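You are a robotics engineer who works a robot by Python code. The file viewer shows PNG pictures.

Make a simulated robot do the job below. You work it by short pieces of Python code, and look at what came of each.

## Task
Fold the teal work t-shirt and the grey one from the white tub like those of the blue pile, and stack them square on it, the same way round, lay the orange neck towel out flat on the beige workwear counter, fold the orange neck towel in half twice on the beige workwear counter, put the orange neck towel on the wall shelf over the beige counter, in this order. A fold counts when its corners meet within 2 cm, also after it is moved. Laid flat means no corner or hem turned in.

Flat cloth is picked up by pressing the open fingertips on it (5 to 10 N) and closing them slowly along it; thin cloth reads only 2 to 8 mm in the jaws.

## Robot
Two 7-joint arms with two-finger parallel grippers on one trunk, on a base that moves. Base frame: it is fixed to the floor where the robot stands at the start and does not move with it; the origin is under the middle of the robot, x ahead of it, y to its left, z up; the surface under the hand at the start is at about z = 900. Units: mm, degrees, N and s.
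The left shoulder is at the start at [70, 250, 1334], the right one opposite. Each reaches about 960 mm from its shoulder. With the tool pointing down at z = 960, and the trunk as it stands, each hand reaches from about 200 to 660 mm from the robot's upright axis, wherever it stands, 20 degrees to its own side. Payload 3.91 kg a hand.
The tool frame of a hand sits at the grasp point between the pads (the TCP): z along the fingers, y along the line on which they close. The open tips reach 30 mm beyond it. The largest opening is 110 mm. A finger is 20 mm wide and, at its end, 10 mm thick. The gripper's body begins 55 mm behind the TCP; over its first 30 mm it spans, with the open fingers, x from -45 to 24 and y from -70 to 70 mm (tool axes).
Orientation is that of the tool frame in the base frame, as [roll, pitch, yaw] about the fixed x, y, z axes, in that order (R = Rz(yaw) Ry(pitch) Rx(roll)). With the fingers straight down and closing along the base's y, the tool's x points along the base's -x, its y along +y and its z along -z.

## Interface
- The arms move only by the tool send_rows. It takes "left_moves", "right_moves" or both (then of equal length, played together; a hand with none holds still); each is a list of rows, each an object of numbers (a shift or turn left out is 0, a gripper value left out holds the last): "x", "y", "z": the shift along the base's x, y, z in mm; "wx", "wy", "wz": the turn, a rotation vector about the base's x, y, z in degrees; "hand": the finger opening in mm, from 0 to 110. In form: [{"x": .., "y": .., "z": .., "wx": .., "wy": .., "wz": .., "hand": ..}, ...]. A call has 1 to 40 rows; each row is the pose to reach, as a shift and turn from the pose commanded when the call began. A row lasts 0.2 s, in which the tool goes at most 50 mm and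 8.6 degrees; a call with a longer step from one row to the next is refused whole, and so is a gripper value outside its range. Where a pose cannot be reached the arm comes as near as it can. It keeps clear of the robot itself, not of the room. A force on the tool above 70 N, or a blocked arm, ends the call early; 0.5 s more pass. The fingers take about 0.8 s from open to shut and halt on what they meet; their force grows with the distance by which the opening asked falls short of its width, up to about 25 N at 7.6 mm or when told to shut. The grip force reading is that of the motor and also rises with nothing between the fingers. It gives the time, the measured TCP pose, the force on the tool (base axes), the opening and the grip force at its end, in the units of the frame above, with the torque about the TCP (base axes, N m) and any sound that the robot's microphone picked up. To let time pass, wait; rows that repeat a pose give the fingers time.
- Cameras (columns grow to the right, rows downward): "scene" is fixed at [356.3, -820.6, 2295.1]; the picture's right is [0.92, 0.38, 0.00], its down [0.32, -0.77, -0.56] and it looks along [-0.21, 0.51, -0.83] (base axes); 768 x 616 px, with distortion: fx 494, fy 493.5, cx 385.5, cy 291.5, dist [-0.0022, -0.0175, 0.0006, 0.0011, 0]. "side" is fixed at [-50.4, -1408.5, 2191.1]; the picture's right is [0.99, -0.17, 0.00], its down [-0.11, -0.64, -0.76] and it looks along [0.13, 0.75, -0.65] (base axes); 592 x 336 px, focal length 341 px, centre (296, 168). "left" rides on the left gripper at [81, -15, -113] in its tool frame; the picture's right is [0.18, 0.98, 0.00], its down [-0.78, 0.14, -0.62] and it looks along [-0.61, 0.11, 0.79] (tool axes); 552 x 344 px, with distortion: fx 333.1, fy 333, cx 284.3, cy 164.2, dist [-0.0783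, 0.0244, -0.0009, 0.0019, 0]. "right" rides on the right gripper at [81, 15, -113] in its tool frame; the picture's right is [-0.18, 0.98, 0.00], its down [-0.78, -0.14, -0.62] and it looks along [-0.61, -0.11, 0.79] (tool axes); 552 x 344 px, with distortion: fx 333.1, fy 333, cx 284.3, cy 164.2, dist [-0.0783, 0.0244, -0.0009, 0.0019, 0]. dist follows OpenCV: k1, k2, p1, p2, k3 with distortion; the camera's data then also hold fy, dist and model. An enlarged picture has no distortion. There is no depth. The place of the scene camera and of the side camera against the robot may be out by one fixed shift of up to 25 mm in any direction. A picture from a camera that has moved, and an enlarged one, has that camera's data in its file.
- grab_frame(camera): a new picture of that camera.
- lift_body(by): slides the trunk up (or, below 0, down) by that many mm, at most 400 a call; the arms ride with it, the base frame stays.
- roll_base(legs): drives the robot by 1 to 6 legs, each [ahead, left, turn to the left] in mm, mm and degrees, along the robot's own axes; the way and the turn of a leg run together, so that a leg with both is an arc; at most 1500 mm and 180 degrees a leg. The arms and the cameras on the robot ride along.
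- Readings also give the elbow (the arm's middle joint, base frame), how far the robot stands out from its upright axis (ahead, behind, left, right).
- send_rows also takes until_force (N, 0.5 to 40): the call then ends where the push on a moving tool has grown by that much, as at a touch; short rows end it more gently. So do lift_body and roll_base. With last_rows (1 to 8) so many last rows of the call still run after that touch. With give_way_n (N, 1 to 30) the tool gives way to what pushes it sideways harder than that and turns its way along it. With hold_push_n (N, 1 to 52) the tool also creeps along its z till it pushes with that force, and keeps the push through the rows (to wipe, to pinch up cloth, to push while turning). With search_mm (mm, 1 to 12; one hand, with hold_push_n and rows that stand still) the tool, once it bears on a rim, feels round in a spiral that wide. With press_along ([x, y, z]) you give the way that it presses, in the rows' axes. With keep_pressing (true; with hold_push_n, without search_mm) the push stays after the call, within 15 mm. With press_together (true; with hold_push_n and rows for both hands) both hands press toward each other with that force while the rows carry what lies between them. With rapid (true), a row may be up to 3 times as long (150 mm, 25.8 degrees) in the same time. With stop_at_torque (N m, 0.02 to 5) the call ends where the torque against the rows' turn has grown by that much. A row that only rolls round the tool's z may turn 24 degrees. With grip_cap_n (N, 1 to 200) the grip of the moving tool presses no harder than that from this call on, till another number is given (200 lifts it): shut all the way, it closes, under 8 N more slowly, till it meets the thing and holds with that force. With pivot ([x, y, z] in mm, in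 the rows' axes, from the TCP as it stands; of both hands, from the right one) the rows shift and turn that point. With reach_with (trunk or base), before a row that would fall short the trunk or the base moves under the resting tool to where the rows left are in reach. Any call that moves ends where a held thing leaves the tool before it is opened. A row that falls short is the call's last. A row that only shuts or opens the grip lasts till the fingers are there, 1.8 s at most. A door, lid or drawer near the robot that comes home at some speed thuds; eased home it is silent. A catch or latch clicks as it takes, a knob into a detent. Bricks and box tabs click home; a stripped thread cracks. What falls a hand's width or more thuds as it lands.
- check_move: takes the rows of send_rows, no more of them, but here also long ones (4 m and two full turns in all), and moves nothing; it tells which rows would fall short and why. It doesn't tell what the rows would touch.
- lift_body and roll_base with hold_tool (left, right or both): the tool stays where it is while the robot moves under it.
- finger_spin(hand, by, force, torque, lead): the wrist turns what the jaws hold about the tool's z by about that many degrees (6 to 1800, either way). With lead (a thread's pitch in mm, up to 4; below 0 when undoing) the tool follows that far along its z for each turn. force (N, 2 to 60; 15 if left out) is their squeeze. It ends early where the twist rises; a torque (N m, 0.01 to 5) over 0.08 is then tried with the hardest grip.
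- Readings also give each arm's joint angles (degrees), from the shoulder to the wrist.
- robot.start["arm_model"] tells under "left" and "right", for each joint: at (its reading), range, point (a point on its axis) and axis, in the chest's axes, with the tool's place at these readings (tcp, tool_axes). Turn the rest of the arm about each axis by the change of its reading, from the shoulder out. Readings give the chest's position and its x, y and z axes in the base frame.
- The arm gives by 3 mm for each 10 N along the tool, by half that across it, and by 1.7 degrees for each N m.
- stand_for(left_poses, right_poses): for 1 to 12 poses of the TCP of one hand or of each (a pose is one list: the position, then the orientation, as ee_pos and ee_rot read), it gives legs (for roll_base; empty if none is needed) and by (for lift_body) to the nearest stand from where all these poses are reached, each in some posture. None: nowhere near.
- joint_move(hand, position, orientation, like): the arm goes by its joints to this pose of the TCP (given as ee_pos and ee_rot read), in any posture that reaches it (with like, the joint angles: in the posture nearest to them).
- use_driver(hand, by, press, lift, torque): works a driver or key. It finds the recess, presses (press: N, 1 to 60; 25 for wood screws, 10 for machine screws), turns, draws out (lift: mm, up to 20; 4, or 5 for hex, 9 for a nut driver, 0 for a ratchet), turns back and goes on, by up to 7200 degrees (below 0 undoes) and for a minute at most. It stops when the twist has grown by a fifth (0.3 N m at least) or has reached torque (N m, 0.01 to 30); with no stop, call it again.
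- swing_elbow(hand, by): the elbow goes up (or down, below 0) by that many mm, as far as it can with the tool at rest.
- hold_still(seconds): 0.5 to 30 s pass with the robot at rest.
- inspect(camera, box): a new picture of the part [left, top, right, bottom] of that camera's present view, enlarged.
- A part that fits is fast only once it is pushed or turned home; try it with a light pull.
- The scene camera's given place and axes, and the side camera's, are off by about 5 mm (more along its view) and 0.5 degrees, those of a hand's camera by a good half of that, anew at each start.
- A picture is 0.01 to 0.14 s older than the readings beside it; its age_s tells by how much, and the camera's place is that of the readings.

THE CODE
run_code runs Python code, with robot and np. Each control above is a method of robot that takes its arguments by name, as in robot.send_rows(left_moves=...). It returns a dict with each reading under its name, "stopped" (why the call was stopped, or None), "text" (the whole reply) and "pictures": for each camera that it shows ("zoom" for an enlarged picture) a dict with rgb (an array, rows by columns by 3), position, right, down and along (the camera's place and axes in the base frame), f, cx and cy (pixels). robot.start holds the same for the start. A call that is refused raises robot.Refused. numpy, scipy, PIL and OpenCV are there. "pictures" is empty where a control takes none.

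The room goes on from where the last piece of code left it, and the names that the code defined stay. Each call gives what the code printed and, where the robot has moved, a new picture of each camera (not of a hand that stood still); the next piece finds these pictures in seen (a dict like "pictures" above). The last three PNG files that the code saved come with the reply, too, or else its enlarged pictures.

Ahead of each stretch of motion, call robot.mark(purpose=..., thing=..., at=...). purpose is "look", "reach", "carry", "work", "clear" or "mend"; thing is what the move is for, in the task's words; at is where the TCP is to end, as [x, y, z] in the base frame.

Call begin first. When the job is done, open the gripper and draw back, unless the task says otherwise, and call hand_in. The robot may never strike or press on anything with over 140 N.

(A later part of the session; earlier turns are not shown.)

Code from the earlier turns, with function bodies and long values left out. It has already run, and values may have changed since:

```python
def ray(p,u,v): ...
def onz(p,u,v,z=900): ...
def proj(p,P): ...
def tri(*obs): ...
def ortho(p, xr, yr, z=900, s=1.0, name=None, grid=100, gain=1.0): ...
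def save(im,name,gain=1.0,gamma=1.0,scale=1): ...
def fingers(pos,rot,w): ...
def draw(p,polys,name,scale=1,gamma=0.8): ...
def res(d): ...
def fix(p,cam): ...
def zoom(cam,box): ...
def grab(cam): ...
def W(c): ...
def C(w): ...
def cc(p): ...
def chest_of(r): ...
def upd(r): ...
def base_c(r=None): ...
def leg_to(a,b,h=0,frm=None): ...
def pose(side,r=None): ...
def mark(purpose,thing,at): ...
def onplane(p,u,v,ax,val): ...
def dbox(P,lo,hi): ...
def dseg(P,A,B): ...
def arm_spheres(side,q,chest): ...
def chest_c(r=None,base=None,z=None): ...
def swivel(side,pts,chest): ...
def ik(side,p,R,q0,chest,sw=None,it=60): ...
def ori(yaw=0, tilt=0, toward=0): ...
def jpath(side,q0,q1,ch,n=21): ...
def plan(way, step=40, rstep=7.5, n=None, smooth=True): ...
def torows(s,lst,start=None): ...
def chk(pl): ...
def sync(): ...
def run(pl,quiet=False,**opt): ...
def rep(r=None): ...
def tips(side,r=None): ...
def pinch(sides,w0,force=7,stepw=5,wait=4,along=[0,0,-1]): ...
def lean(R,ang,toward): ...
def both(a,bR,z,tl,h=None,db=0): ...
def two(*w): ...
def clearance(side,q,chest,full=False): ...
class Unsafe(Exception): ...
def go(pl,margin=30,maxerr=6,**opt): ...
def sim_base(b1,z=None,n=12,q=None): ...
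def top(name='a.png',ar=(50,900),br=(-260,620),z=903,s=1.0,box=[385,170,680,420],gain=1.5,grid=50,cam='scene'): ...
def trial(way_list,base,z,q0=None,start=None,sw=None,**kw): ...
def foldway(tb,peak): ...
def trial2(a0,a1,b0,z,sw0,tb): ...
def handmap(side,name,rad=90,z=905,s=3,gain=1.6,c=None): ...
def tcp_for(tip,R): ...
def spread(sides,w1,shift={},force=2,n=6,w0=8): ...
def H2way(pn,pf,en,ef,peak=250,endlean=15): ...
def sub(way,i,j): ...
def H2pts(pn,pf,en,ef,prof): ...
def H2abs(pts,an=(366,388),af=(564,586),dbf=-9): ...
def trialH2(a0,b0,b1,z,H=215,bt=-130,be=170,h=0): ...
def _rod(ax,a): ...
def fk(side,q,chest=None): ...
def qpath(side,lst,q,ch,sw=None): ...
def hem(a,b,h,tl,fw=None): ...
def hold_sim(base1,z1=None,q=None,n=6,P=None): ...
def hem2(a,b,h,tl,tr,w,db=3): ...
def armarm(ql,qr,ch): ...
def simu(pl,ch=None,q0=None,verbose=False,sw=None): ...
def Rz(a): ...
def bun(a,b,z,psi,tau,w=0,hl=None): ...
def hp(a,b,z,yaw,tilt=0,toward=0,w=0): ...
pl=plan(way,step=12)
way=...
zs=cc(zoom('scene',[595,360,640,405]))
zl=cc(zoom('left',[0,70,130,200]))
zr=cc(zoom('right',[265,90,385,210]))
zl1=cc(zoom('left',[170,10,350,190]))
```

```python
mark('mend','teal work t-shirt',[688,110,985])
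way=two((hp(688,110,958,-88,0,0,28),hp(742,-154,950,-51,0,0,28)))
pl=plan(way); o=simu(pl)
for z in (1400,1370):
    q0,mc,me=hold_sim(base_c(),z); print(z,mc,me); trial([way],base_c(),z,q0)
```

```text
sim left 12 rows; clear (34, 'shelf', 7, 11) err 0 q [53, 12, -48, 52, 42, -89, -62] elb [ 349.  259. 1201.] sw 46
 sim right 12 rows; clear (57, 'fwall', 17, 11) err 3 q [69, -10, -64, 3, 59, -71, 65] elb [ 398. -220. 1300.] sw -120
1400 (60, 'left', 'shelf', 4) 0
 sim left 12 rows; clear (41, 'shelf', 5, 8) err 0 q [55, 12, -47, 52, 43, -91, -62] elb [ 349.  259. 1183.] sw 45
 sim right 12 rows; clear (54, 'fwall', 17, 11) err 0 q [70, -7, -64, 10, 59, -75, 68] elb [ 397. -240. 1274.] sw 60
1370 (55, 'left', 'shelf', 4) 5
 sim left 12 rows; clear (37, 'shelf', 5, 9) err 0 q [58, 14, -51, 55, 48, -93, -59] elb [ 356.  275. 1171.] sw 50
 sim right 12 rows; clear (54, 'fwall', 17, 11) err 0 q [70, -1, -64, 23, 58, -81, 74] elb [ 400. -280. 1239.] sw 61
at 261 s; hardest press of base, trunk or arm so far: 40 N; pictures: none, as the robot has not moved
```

```python
way=two((hp(688,110,958,-88,0,0,28),hp(742,-154,950,-51,0,0,28)))
way2=two((hp(688,110,912,-88,0,0,28),hp(742,-154,912,-51,0,0,28)))
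way3=two((hp(720,150,990,-50,10),hp(760,-185,990,-30,10)),(hp(760,245,1080,0,30),hp(760,-235,1080,0,30)))
way4=two((hp(830,245,930,0,30),hp(830,-235,930,0,30)))
for z,b in ((1350,[-47,-60,0]),(1350,[-20,-75,0])):
    print(z,b, sim_base(b,z)); trial([way,way2,way3,way4],b,z)
```

```text
sim base {'left': (71, 'shelf', 3, np.float64(0.0)), 'right': (122, 'counter', 18, np.float64(0.0))}
1350 [-47, -60, 0] 71.44024396653978
 sim left 12 rows; clear (49, 'shelf', 4, 11) err 0 q [56, 14, -46, 58, 44, -97, -60] elb [ 356.  271. 1145.] sw 45
 sim right 12 rows; clear (54, 'fwall', 17, 11) err 0 q [70, 0, -64, 27, 58, -83, 75] elb [ 401. -289. 1223.] sw 61
 sim left 2 rows; clear (52, 'shelf', 4, 0) err 0 q [55, 12, -47, 53, 43, -92, -62] elb [ 350.  263. 1133.] sw 46
 sim right 2 rows; clear (54, 'fwall', 17, 0) err 0 q [70, -5, -64, 15, 58, -78, 70] elb [ 397. -256. 1222.] sw 60
 sim left 13 rows; clear (26, 'shelf', 4, 12) err 0 q [50, 21, -22, 75, 26, -87, 14] elb [ 321.  328. 1122.] sw 31
 sim right 13 rows; clear (54, 'fwall', 17, 0) err 0 q [71, 27, -70, 74, 50, -74, 45] elb [ 369. -475. 1240.] sw 71
 sim left 5 rows; clear (31, 'shelf', 4, 0) err 0 q [54, 13, -25, 40, 24, -60, 6] elb [ 351.  271. 1137.] sw 29
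 sim right 5 rows; clear (41, 'fwall', 20, 4) err 0 q [66, 12, -72, 39, 50, -53, 32] elb [ 385. -375. 1195.] sw 70
 sim base {'left': (71, 'shelf', 3, np.float64(0.0)), 'right': (122, 'counter', 18, np.float64(0.0))}
1350 [-20, -75, 0] 71.44024396653978
 sim left 12 rows; clear (51, 'shelf', 4, 11) err 0 q [53, 18, -45, 67, 45, -100, -57] elb [ 365.  285. 1130.] sw 46
 sim right 12 rows; clear (54, 'fwall', 17, 11) err 0 q [67, 4, -64, 40, 57, -87, 83] elb [ 420. -335. 1201.] sw 60
 sim left 2 rows; clear (54, 'shelf', 4, 0) err 0 q [51, 17, -47, 63, 44, -95, -59] elb [ 358.  277. 1117.] sw 47
 sim right 2 rows; clear (54, 'fwall', 17, 0) err 0 q [65, 2, -65, 35, 57, -83, 81] elb [ 416. -320. 1191.] sw 60
 sim left 13 rows; clear (32, 'shelf', 12, 12) err 0 q [46, 23, -20, 81, 27, -90, 14] elb [ 328.  328. 1107.] sw 31
 sim right 13 rows; clear (54, 'fwall', 17, 0) err 0 q [70, 28, -71, 81, 49, -77, 50] elb [ 391. -498. 1235.] sw 72
 sim left 5 rows; clear (41, 'shelf', 4, 0) err 0 q [49, 16, -23, 51, 24, -65, 7] elb [ 351.  279. 1109.] sw 29
 sim right 5 rows; clear (41, 'fwall', 20, 4) err 0 q [64, 16, -73, 50, 46, -56, 39] elb [ 403. -415. 1186.] sw 71
at 261 s; hardest press of base, trunk or arm so far: 40 N; pictures: none, as the robot has not moved
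```

```python
mark('mend','teal work t-shirt',[688,110,985])
r=upd(robot.lift_body(by=-75)); sync()
r=go(plan(two((hp(686,110,955,-88,0,0,28),hp(742,-154,948,-51,0,0,28)))))
zl2=cc(zoom('left',[160,10,400,190])); save(zl2,'l.png',gain=2.8,scale=1.8)
zr2=cc(zoom('right',[160,10,400,190])); save(zr2,'r.png',gain=1.6,scale=1.8)
print(zl2['rgb'].shape)
```

```text
sim left 12 rows; clear (46, 'shelf', 4, 11) err 0 q [55, 14, -47, 60, 44, -97, -59] elb [ 356.  277. 1145.] sw 46
 sim right 12 rows; clear (54, 'fwall', 17, 11) err 0 q [69, 1, -64, 31, 58, -84, 77] elb [ 406. -301. 1219.] sw 60
t 265.8 stopped: None | base [-47.5 -60.2   0.4] chest z 1356.3
  left tcp [685.9 110.  984. ] z [-0.0, 0.0, -1.0] y [1.0, 0.03, -0.0] F [0.1 0.2 0.5] w 28.1 g 0.1 elb [ 352.  278. 1143.] q [55, 15, -46, 61, 44, -98, -59] sw 46 clr 45 shelf
  right tcp [ 742.5 -153.1  977.6] z [0.0, 0.0, -1.0] y [0.78, 0.63, 0.0] F [-0.4 -0.1  0.3] w 28.5 g 0.0 elb [ 402. -307. 1215.] q [68, 2, -62, 33, 56, -85, 78] sw 59 clr 56 fwall
  extra {'hardest press of base, trunk or arm so far': '40 N', 'stops so far': 1}
(347, 552, 3)
at 266 s; hardest press of base, trunk or arm so far: 40 N; pictures: scene, right, left, side, l.png, r.png
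```

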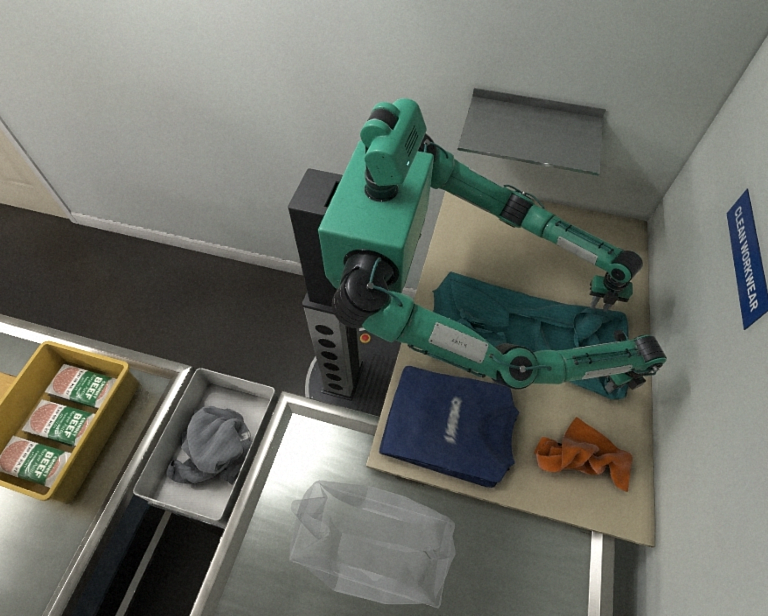

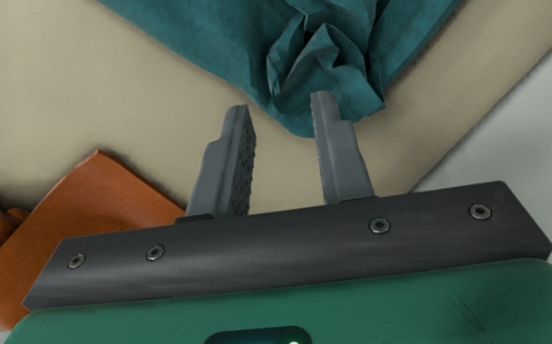

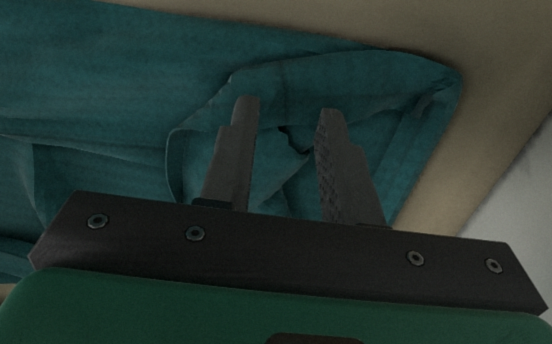

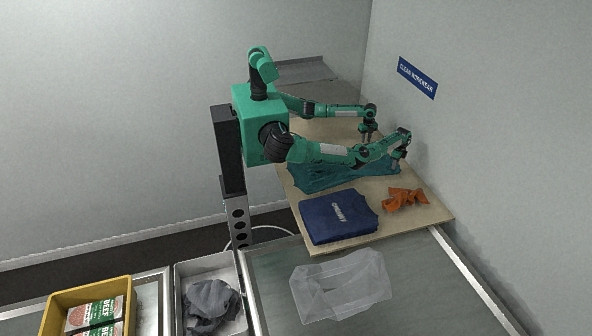

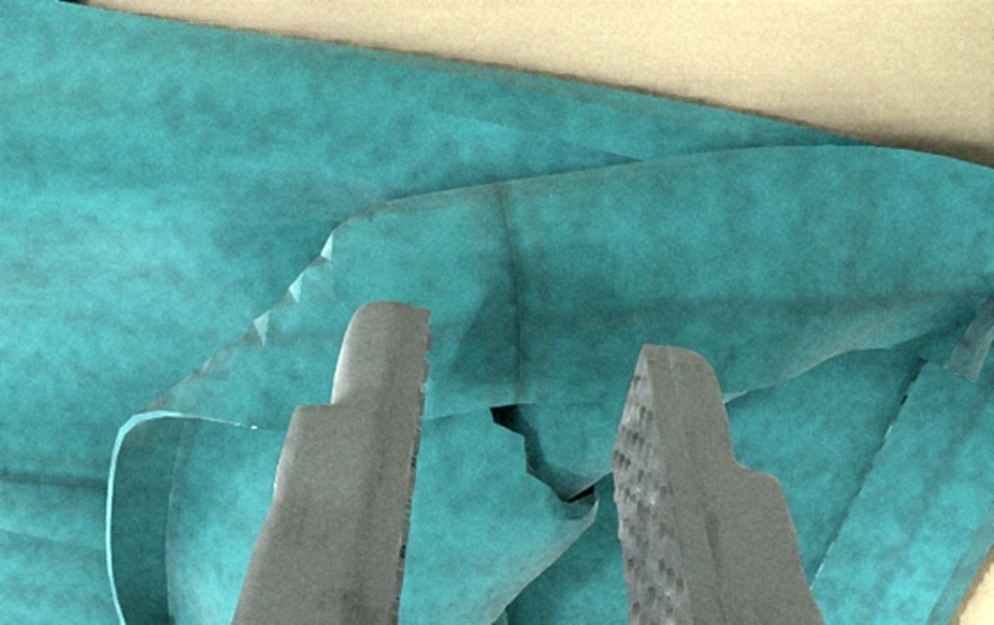

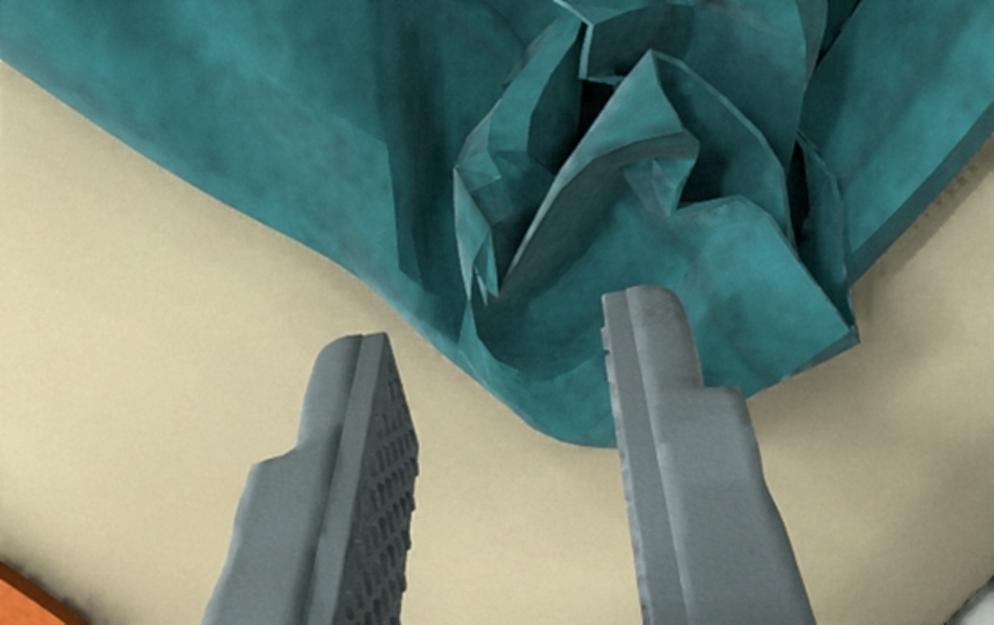

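```python
k=1.8
print('R corner',tri((zs,402/1.4,338/1.4),(zr2,650/k,52/k)), tri((zs,402/1.4,338/1.4),(zr2,650/k,52/k),(zl,362/2,336/2)))
print('R V apex',tri((zs,432/1.4,650/1.4),(zr2,500/k,295/k)))
print('R hem kink',tri((zs,472/1.4,355/1.4),(zr2,698/k,145/k)))
print('R ridge1',tri((zs,288/1.4,465/1.4),(zr2,456/k,170/k)))
print('R outer',tri((zs,755/1.4,497/1.4),(zr2,858/k,340/k)))
print('L seam hem',tri((zl1,622/2,440/2),(zl2,520/k,403/k)))
print('L seam stitch',tri((zl1,690/2,440/2),(zl2,518/k,305/k)))
print('L bulge tip',tri((zl1,530/2,488/2),(zl2,597/k,505/k)))
print('L pt',tri((zl1,730/2,292/2),(zl2,335/k,228/k)))
```

```text
R corner (array([ 742.5, -111.4,  921.8]), [0.27399470362158873, 0.2739947036216427]) (array([ 743.5, -110.3,  918.3]), [0.8163945981257182, 1.7481348991886603, 1.2545753189262954])
R V apex (array([ 747.3, -159.5,  913.1]), [4.109600934305635, 4.109600934305633])
R hem kink (array([ 751.3, -116.8,  931.5]), [1.28825720157042, 1.2882572015706604])
R ridge1 (array([ 725.4, -139.2,  923.3]), [0.03704785436879146, 0.03704785436865775])
R outer (array([ 792.3, -130.2,  932.1]), [0.3408531132008581, 0.340853113200984])
L seam hem (array([688.6,  96.9, 934.8]), [2.041379690765387, 2.041379690765437])
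L seam stitch (array([685.6, 112.8, 933.4]), [0.9931970108021506, 0.9931970108022244])
L bulge tip (array([706.6,  78. , 933.1]), [2.149134605846824, 2.149134605846732])
L pt (array([654.3, 115. , 921.7]), [1.8680801763650643, 1.86808017636512])
at 266 s; hardest press of base, trunk or arm so far: 40 N; pictures: none, as the robot has not moved
```

```python
mark('mend','teal work t-shirt',[686,112,944])
way=two((hp(686,112,950,-88,0,0,28),hp(748,-128,950,60,0,0,24)),(hp(686,112,942,-88,0,0,28),hp(751,-123,942,88,0,0,24)),(hp(686,112,914,-88,0,0,28),hp(751,-123,914,88,0,0,24)))
r=go(plan(way,step=14,rstep=8))
zl3=cc(zoom('left',[160,10,400,190])); save(zl3,'l.png',gain=2.8,scale=1.8)
zr3=cc(zoom('right',[160,10,400,190])); save(zr3,'r.png',gain=1.8,scale=1.8)
```

```text
sim left 20 rows; clear (46, 'shelf', 4, 12) err 0 q [53, 13, -47, 56, 43, -93, -61] elb [ 351.  270. 1132.] sw 46
 sim right 20 rows; clear (42, 'fwall', 18, 16) err 7 q [72, -12, -70, 3, 65, -74, -72] elb [ 400. -204. 1245.] sw -114
Traceback (most recent call last):
  File "code111", line 3, in <module>
    r=go(plan(way,step=14,rstep=8))
  File "code24", line 25, in go
    if o['clear']<margin or o['err']>maxerr: raise Unsafe('not run: clearance %s, ik error %s'%(o['clear'],o['err']))
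                                             ^^^^^^^^^^^^^^^^^^^^^^^^^^^^^^^^^^^^^^^^^^^^^^^^^^^^^^^^^^^^^^^^^^^^^^^^
Unsafe: not run: clearance 42, ik error 6.852137017793375
at 266 s; hardest press of base, trunk or arm so far: 40 N; pictures: none, as the robot has not moved
```

```python
way=two((hp(686,112,950,-88,0,0,28),hp(748,-128,950,60,8,0,24)),(hp(686,112,942,-88,0,0,28),hp(751,-123,942,88,8,0,24)),(hp(686,112,914,-88,0,0,28),hp(751,-123,914,88,8,0,24)))
r=go(plan(way,step=14,rstep=8))
zl3=cc(zoom('left',[160,10,400,190])); save(zl3,'l.png',gain=2.8,scale=1.8)
zr3=cc(zoom('right',[160,10,400,190])); save(zr3,'r.png',gain=1.8,scale=1.8)
```

```text
sim left 20 rows; clear (46, 'shelf', 4, 12) err 0 q [53, 13, -47, 56, 43, -93, -61] elb [ 351.  270. 1132.] sw 46
 sim right 20 rows; clear (57, 'fwall', 18, 16) err 0 q [68, 1, -76, 33, 63, -72, -55] elb [ 403. -298. 1212.] sw 71
t 270.3 stopped: None | base [-47.5 -60.2   0.4] chest z 1356.3
  left tcp [686.3 111.5 943.6] z [-0.0, -0.0, -1.0] y [1.0, 0.04, -0.0] F [ 0.2 -0.   1.4] w 28.1 g 0.1 elb [ 347.  271. 1132.] q [53, 14, -47, 57, 43, -93, -60] sw 46 clr 51 shelf
  right tcp [ 747.2 -122.6  942.7] z [0.14, 0.0, -0.99] y [-0.99, 0.03, -0.14] F [-0.4 -0.   0.8] w 23.7 g 0.3 elb [ 399. -303. 1210.] q [68, 2, -75, 35, 61, -73, -54] sw 70 clr 60 fwall
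  extra {'hardest press of base, trunk or arm so far': '40 N', 'stops so far': 1}
at 271 s; hardest press of base, trunk or arm so far: 40 N; pictures: scene, right, left, side, l.png, r.png
```

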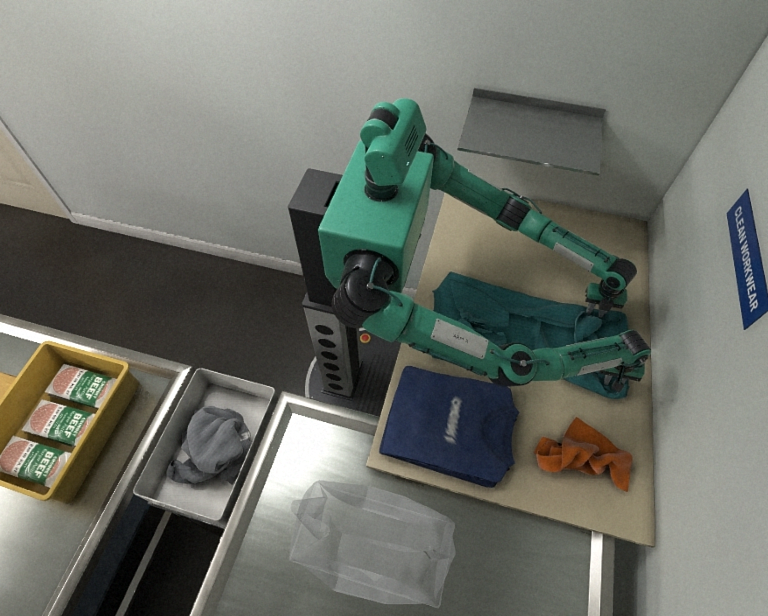

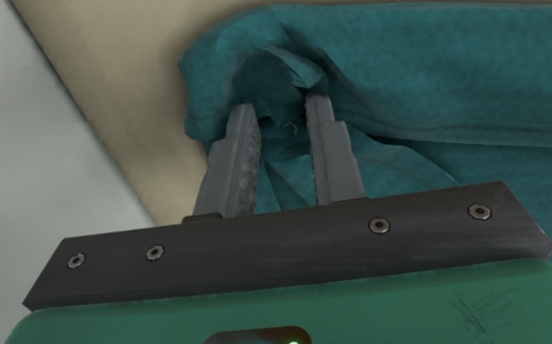

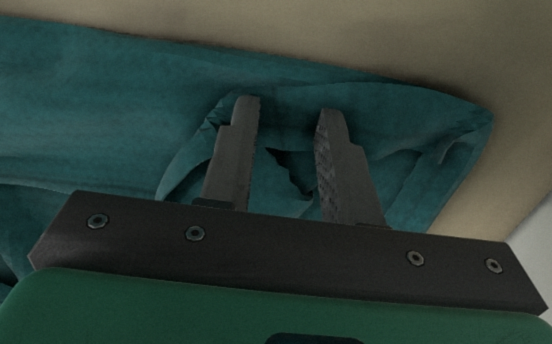

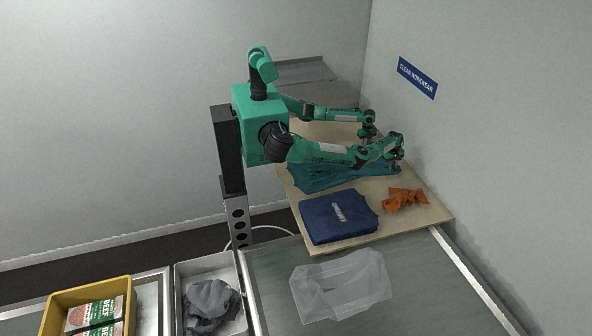

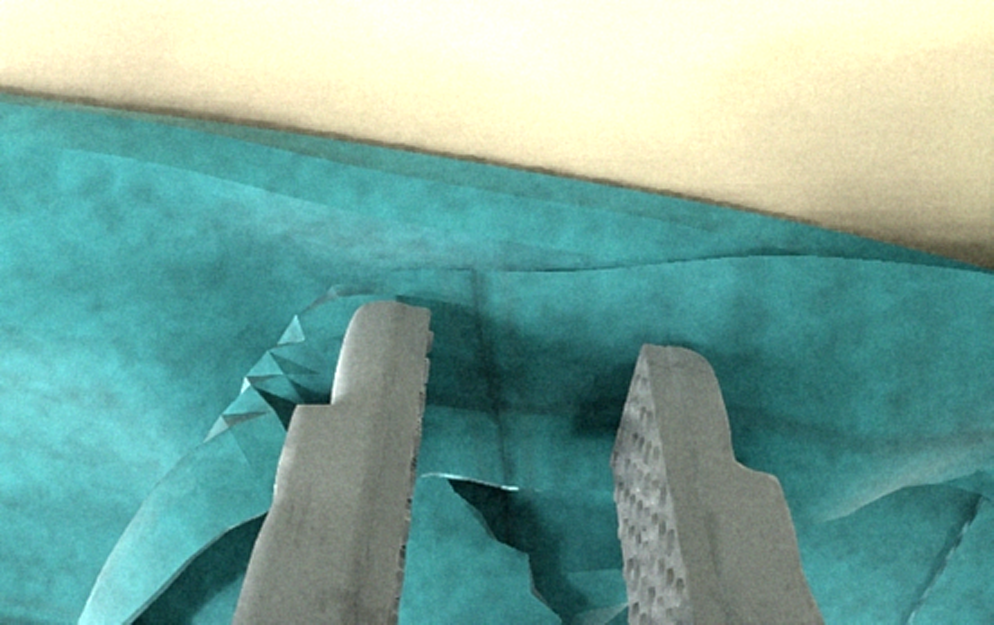

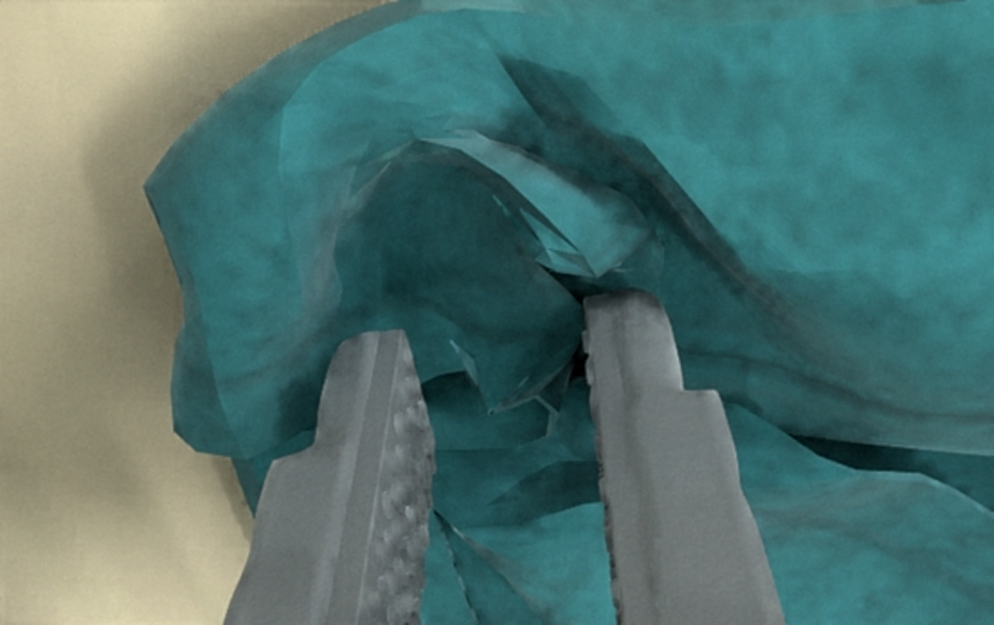

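```python
r=pinch(['left','right'],26,force=3,stepw=5,wait=2)
zl3=cc(zoom('left',[160,10,400,190])); save(zl3,'l.png',gain=2.8,scale=1.8)
zr3=cc(zoom('right',[160,10,400,190])); save(zr3,'r.png',gain=1.8,scale=1.8)
```

```text
t 275.6 stopped: None | base [-47.5 -60.2   0.4] chest z 1356.2
  left tcp [686.1 112.6 935.3] z [-0.0, -0.0, -1.0] y [1.0, 0.04, -0.0] F [-0.7  0.1  3.1] w 0.0 g 19.1 elb [ 346.  269. 1130.] q [53, 13, -47, 56, 43, -92, -61] sw 46 clr 52 shelf
  right tcp [ 746.4 -122.7  939. ] z [0.14, 0.0, -0.99] y [-0.99, 0.03, -0.14] F [-0.7  0.7  2.8] w 2.6 g 22.0 elb [ 399. -303. 1208.] q [68, 2, -75, 35, 61, -72, -54] sw 70 clr 60 fwall
  extra {'left_mean force': [-0.2, 0.19, 1.45], 'right_mean force': [-0.71, 0.08, 2.33], 'hardest press of base, trunk or arm so far': '40 N', 'stops so far': 1}
at 276 s; hardest press of base, trunk or arm so far: 40 N; pictures: scene, right, left, side, l.png, r.png
```

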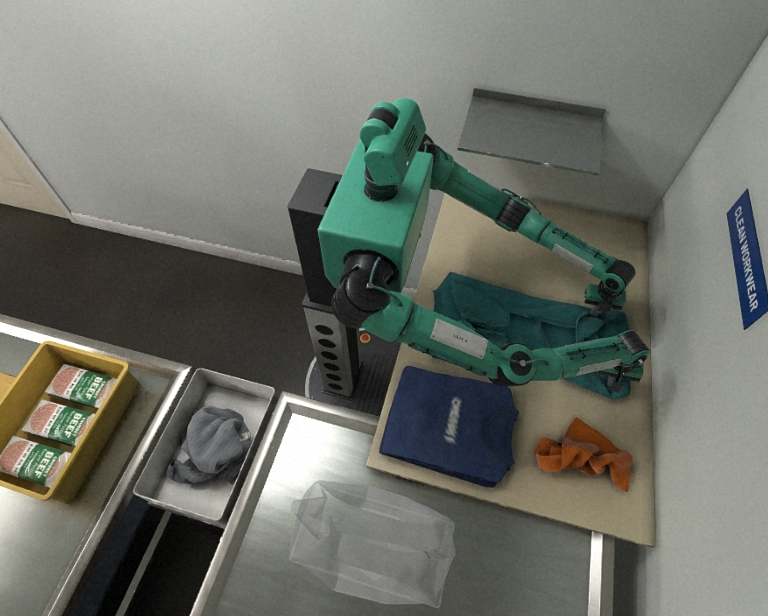

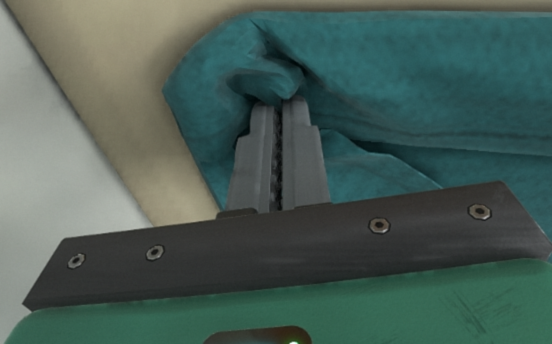

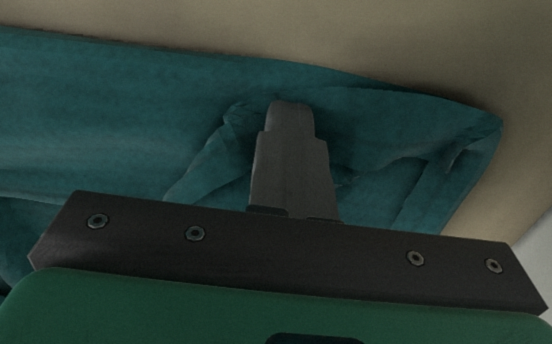

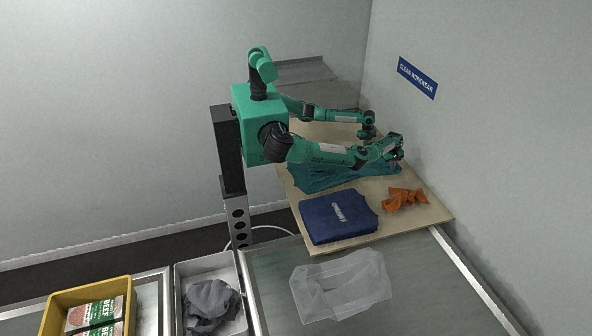

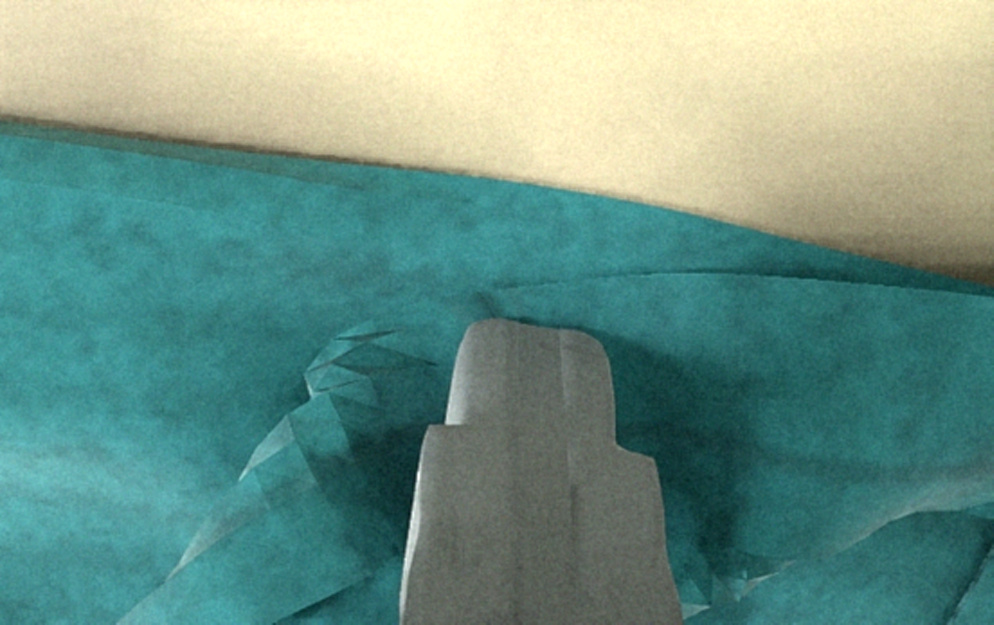

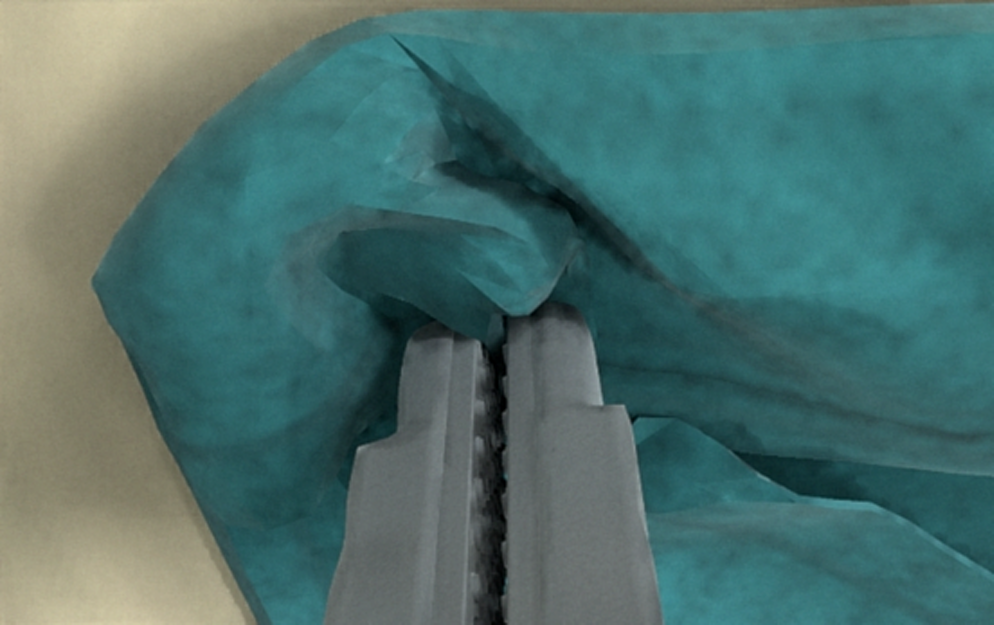

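```python
r=go(plan({'left':[hp(685,111,912,-88,0,0,0),hp(685,111,912,-88,0,0,30),hp(685,111,912,-88,0,0,30),hp(685,111,906,-88,0,0,30)]},step=6),quiet=True)
save(zoom('left',[160,10,400,190]),'l0.png',gain=2.8,scale=1.8)
r=pinch(['left'],30,force=5,stepw=5,wait=4)
zl3=cc(zoom('left',[160,10,400,190])); save(zl3,'l.png',gain=2.8,scale=1.8)
```

```text
sim left 3 rows; clear (52, 'shelf', 4, 0) err 0 q [53, 13, -47, 55, 43, -92, -61] elb [ 349.  267. 1130.] sw 46
t 280.7 stopped: None | base [-47.5 -60.2   0.4] chest z 1356.2
  left tcp [684.9 110.8 934.7] z [0.01, -0.0, -1.0] y [1.0, 0.04, 0.01] F [-0.9  0.2  5.6] w 2.2 g 25.0 elb [ 344.  270. 1128.] q [52, 14, -47, 57, 42, -92, -60] sw 46 clr 52 shelf
  right tcp [ 746.3 -122.6  939.1] z [0.14, 0.0, -0.99] y [-0.99, 0.03, -0.14] F [-0.4  0.6  2.6] w 2.6 g 22.1 elb [ 399. -303. 1208.] q [68, 2, -75, 35, 61, -72, -54] sw 70 clr 61 fwall
  extra {'left_mean force': [0.11, 0.09, 4.74], 'right_mean force': [-0.75, 0.69, 2.73], 'hardest press of base, trunk or arm so far': '40 N', 'stops so far': 1}
at 281 s; hardest press of base, trunk or arm so far: 40 N; pictures: scene, side, l0.png, l.png
```

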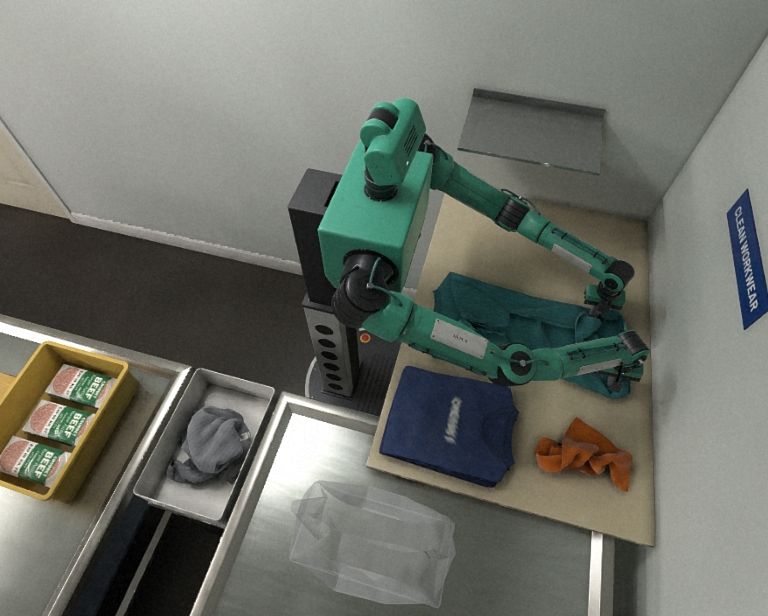

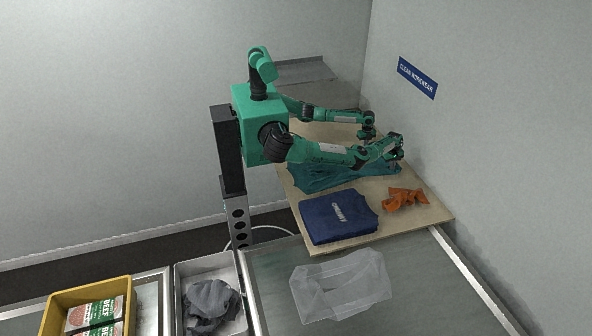

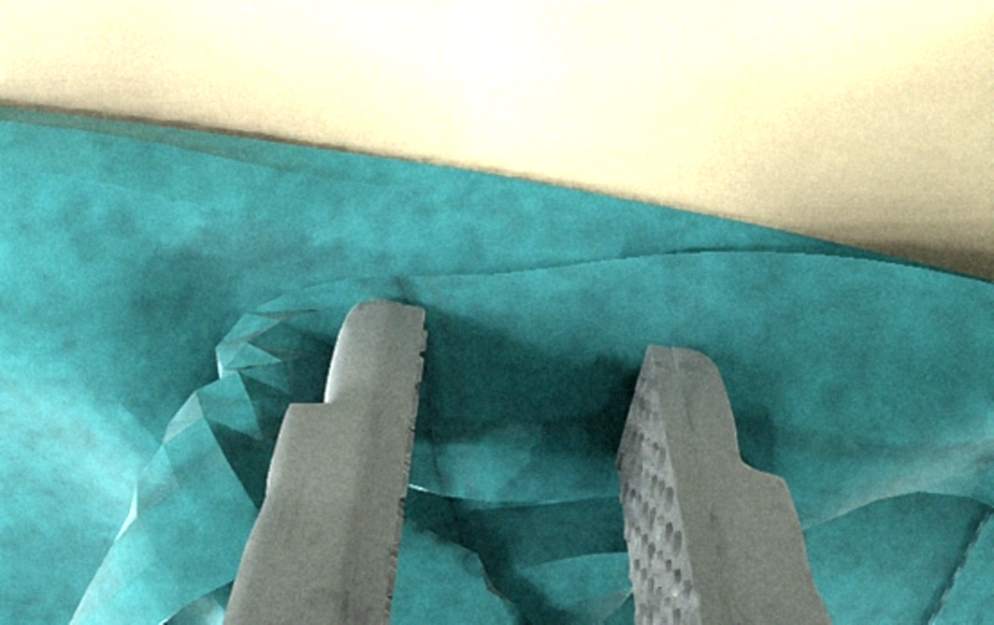

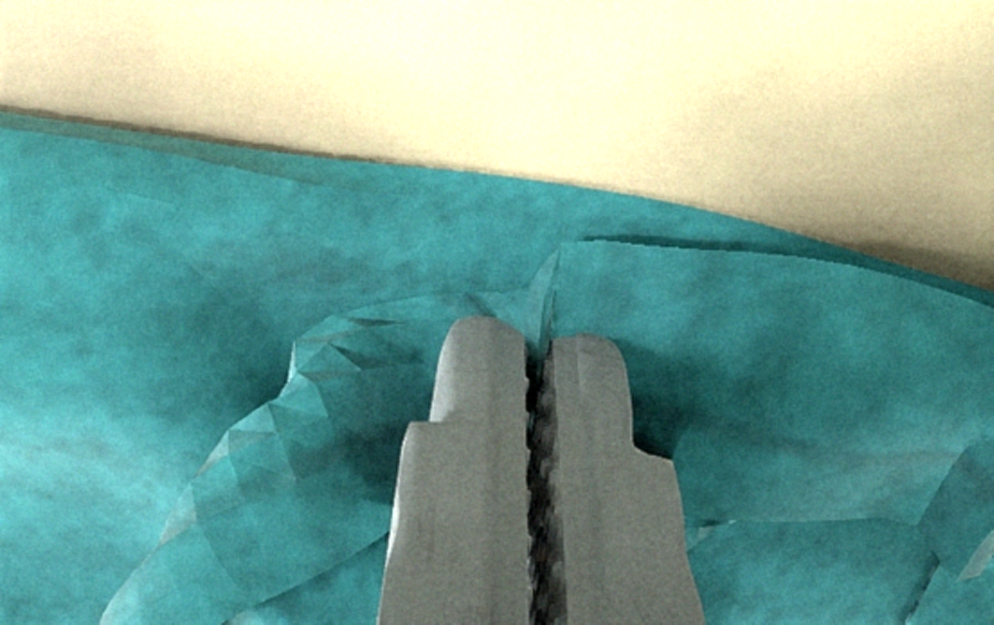

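```python
mark('mend','teal work t-shirt',[720,205,1100])
way=two((hp(688,112,950,-80,0),hp(752,-123,950,80,8)),(hp(705,140,1010,-40,12),hp(750,-160,1010,40,15)),(hp(730,205,1075,0,30),hp(735,-220,1075,0,30)))
r=go(plan(way,step=30),margin=30)
save(zoom('scene',[520,230,680,430]),'s.png',gain=1.6,scale=1.4); save(zoom('side',[320,100,440,200]),'s2.png',gain=1.5,scale=1.6)
```

```text
sim left 13 rows; clear (38, 'shelf', 3, 12) err 0 q [45, 19, -23, 84, 23, -91, 19] elb [ 308.  317. 1100.] sw 30
 sim right 13 rows; clear (56, 'fwall', 18, 0) err 0 q [64, 27, -62, 82, 43, -80, 46] elb [ 361. -473. 1204.] sw 63
t 284.4 stopped: None | base [-47.5 -60.2   0.4] chest z 1355.5
  left tcp [ 714.5  204.3 1099.5] z [0.49, -0.0, -0.87] y [0.01, 1.0, 0.0] F [-0.2 -0.6  0.6] w 2.2 g 25.0 elb [ 305.  315. 1097.] q [44, 19, -22, 85, 23, -92, 18] sw 29 clr 39 shelf
  right tcp [ 720.2 -221.  1099.6] z [0.5, 0.0, -0.87] y [0.0, 1.0, 0.0] F [-0.1  0.3 -0.5] w 2.2 g 21.6 elb [ 358. -476. 1203.] q [64, 27, -61, 82, 42, -80, 47] sw 63 clr 139 fwall
  extra {'hardest press of base, trunk or arm so far': '40 N', 'stops so far': 1}
at 285 s; hardest press of base, trunk or arm so far: 40 N; pictures: scene, right, left, side, s.png, s2.png
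```

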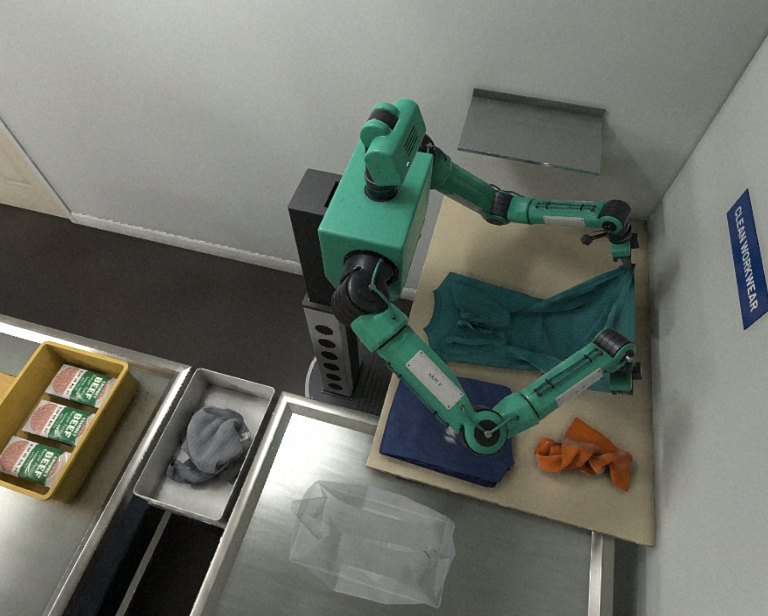

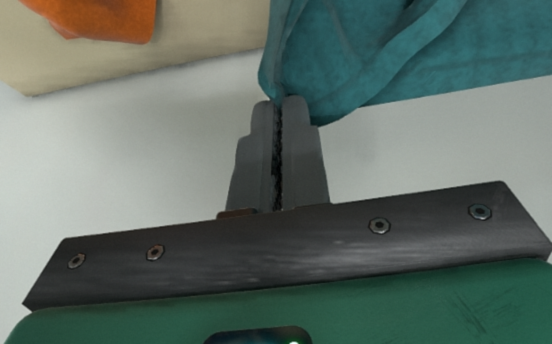

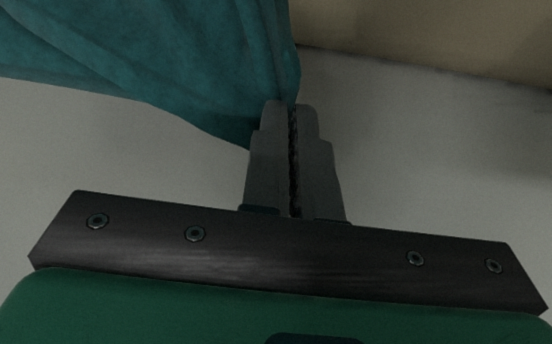

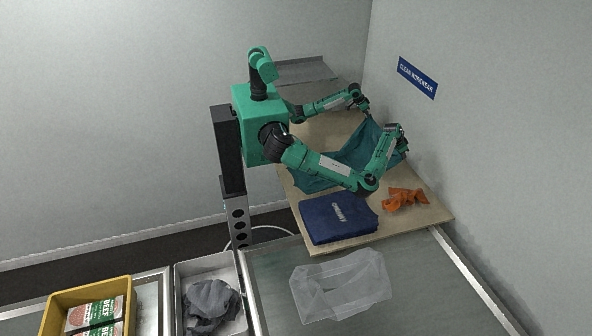

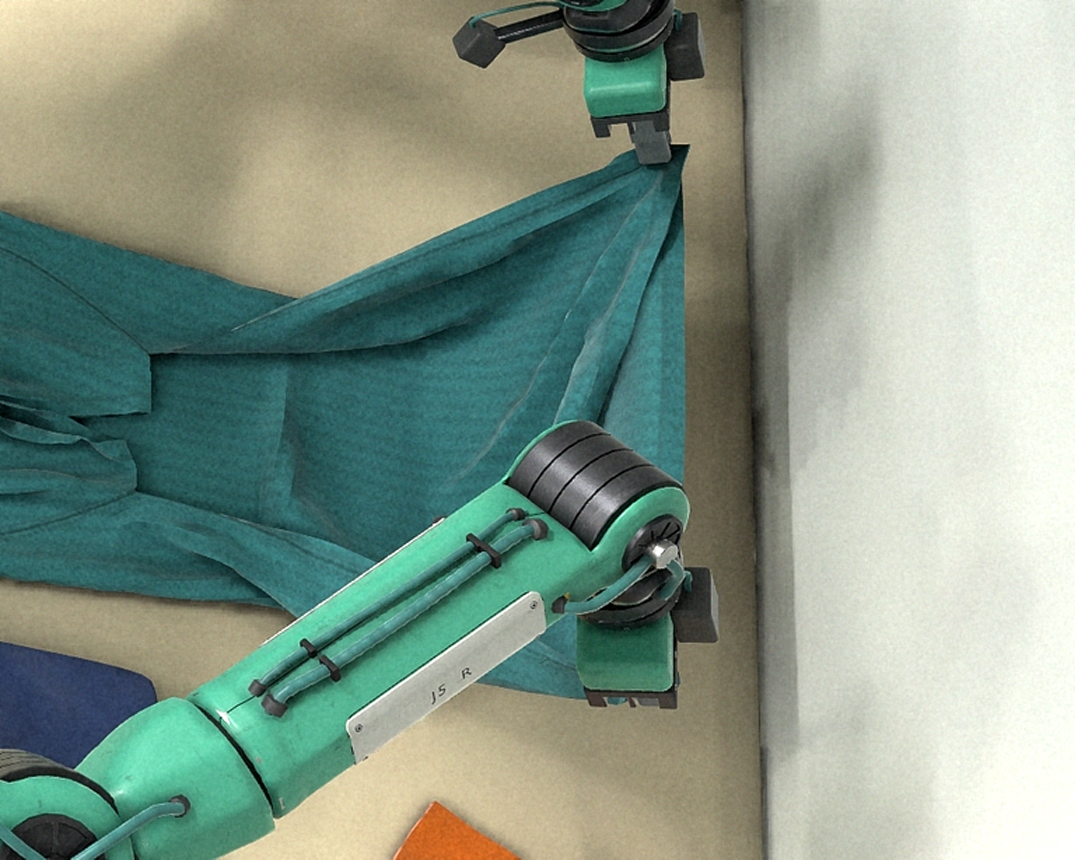

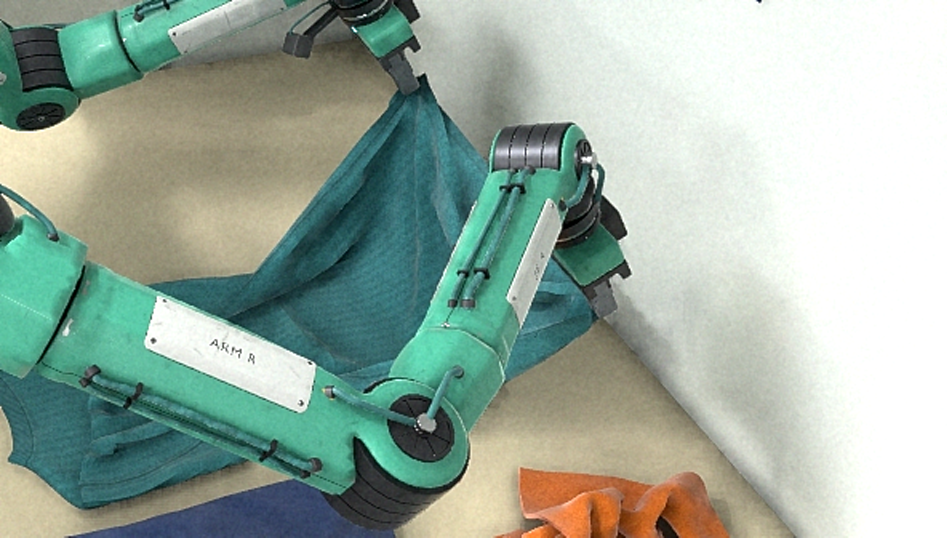

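```python
mark('mend','teal work t-shirt',[815,210,940])
way=two((hp(790,210,1000,0,30),hp(792,-224,1000,0,30)),(hp(828,212,916,0,30),hp(828,-225,916,0,30)))
r=go(plan(way,step=35),margin=30)
p=top('a.png',ar=(50,880),br=(-300,280),s=1.2,box=[385,200,690,440])
```

```text
sim left 6 rows; clear (42, 'shelf', 3, 0) err 0 q [52, 10, -25, 42, 21, -60, 9] elb [ 350.  254. 1127.] sw 27
 sim right 6 rows; clear (43, 'fwall', 20, 5) err 0 q [62, 11, -64, 40, 42, -54, 32] elb [ 383. -367. 1175.] sw 62
t 287.5 stopped: None | base [-47.5 -60.2   0.4] chest z 1355.5
  left tcp [813.4 212.4 941.8] z [0.5, -0.0, -0.86] y [-0.01, 1.0, -0.01] F [ 0.  -0.6  1.1] w 2.2 g 24.6 elb [ 344.  256. 1123.] q [51, 10, -24, 44, 20, -61, 10] sw 26 clr 46 fwall
  right tcp [ 814.  -224.7  941.3] z [0.5, -0.0, -0.87] y [-0.0, 1.0, -0.0] F [-0.1  0.6  0.8] w 2.2 g 21.4 elb [ 378. -370. 1172.] q [61, 11, -62, 42, 40, -56, 32] sw 60 clr 46 fwall
  extra {'hardest press of base, trunk or arm so far': '40 N', 'stops so far': 1}
at 288 s; hardest press of base, trunk or arm so far: 40 N; pictures: scene, right, left, side, a.png
```

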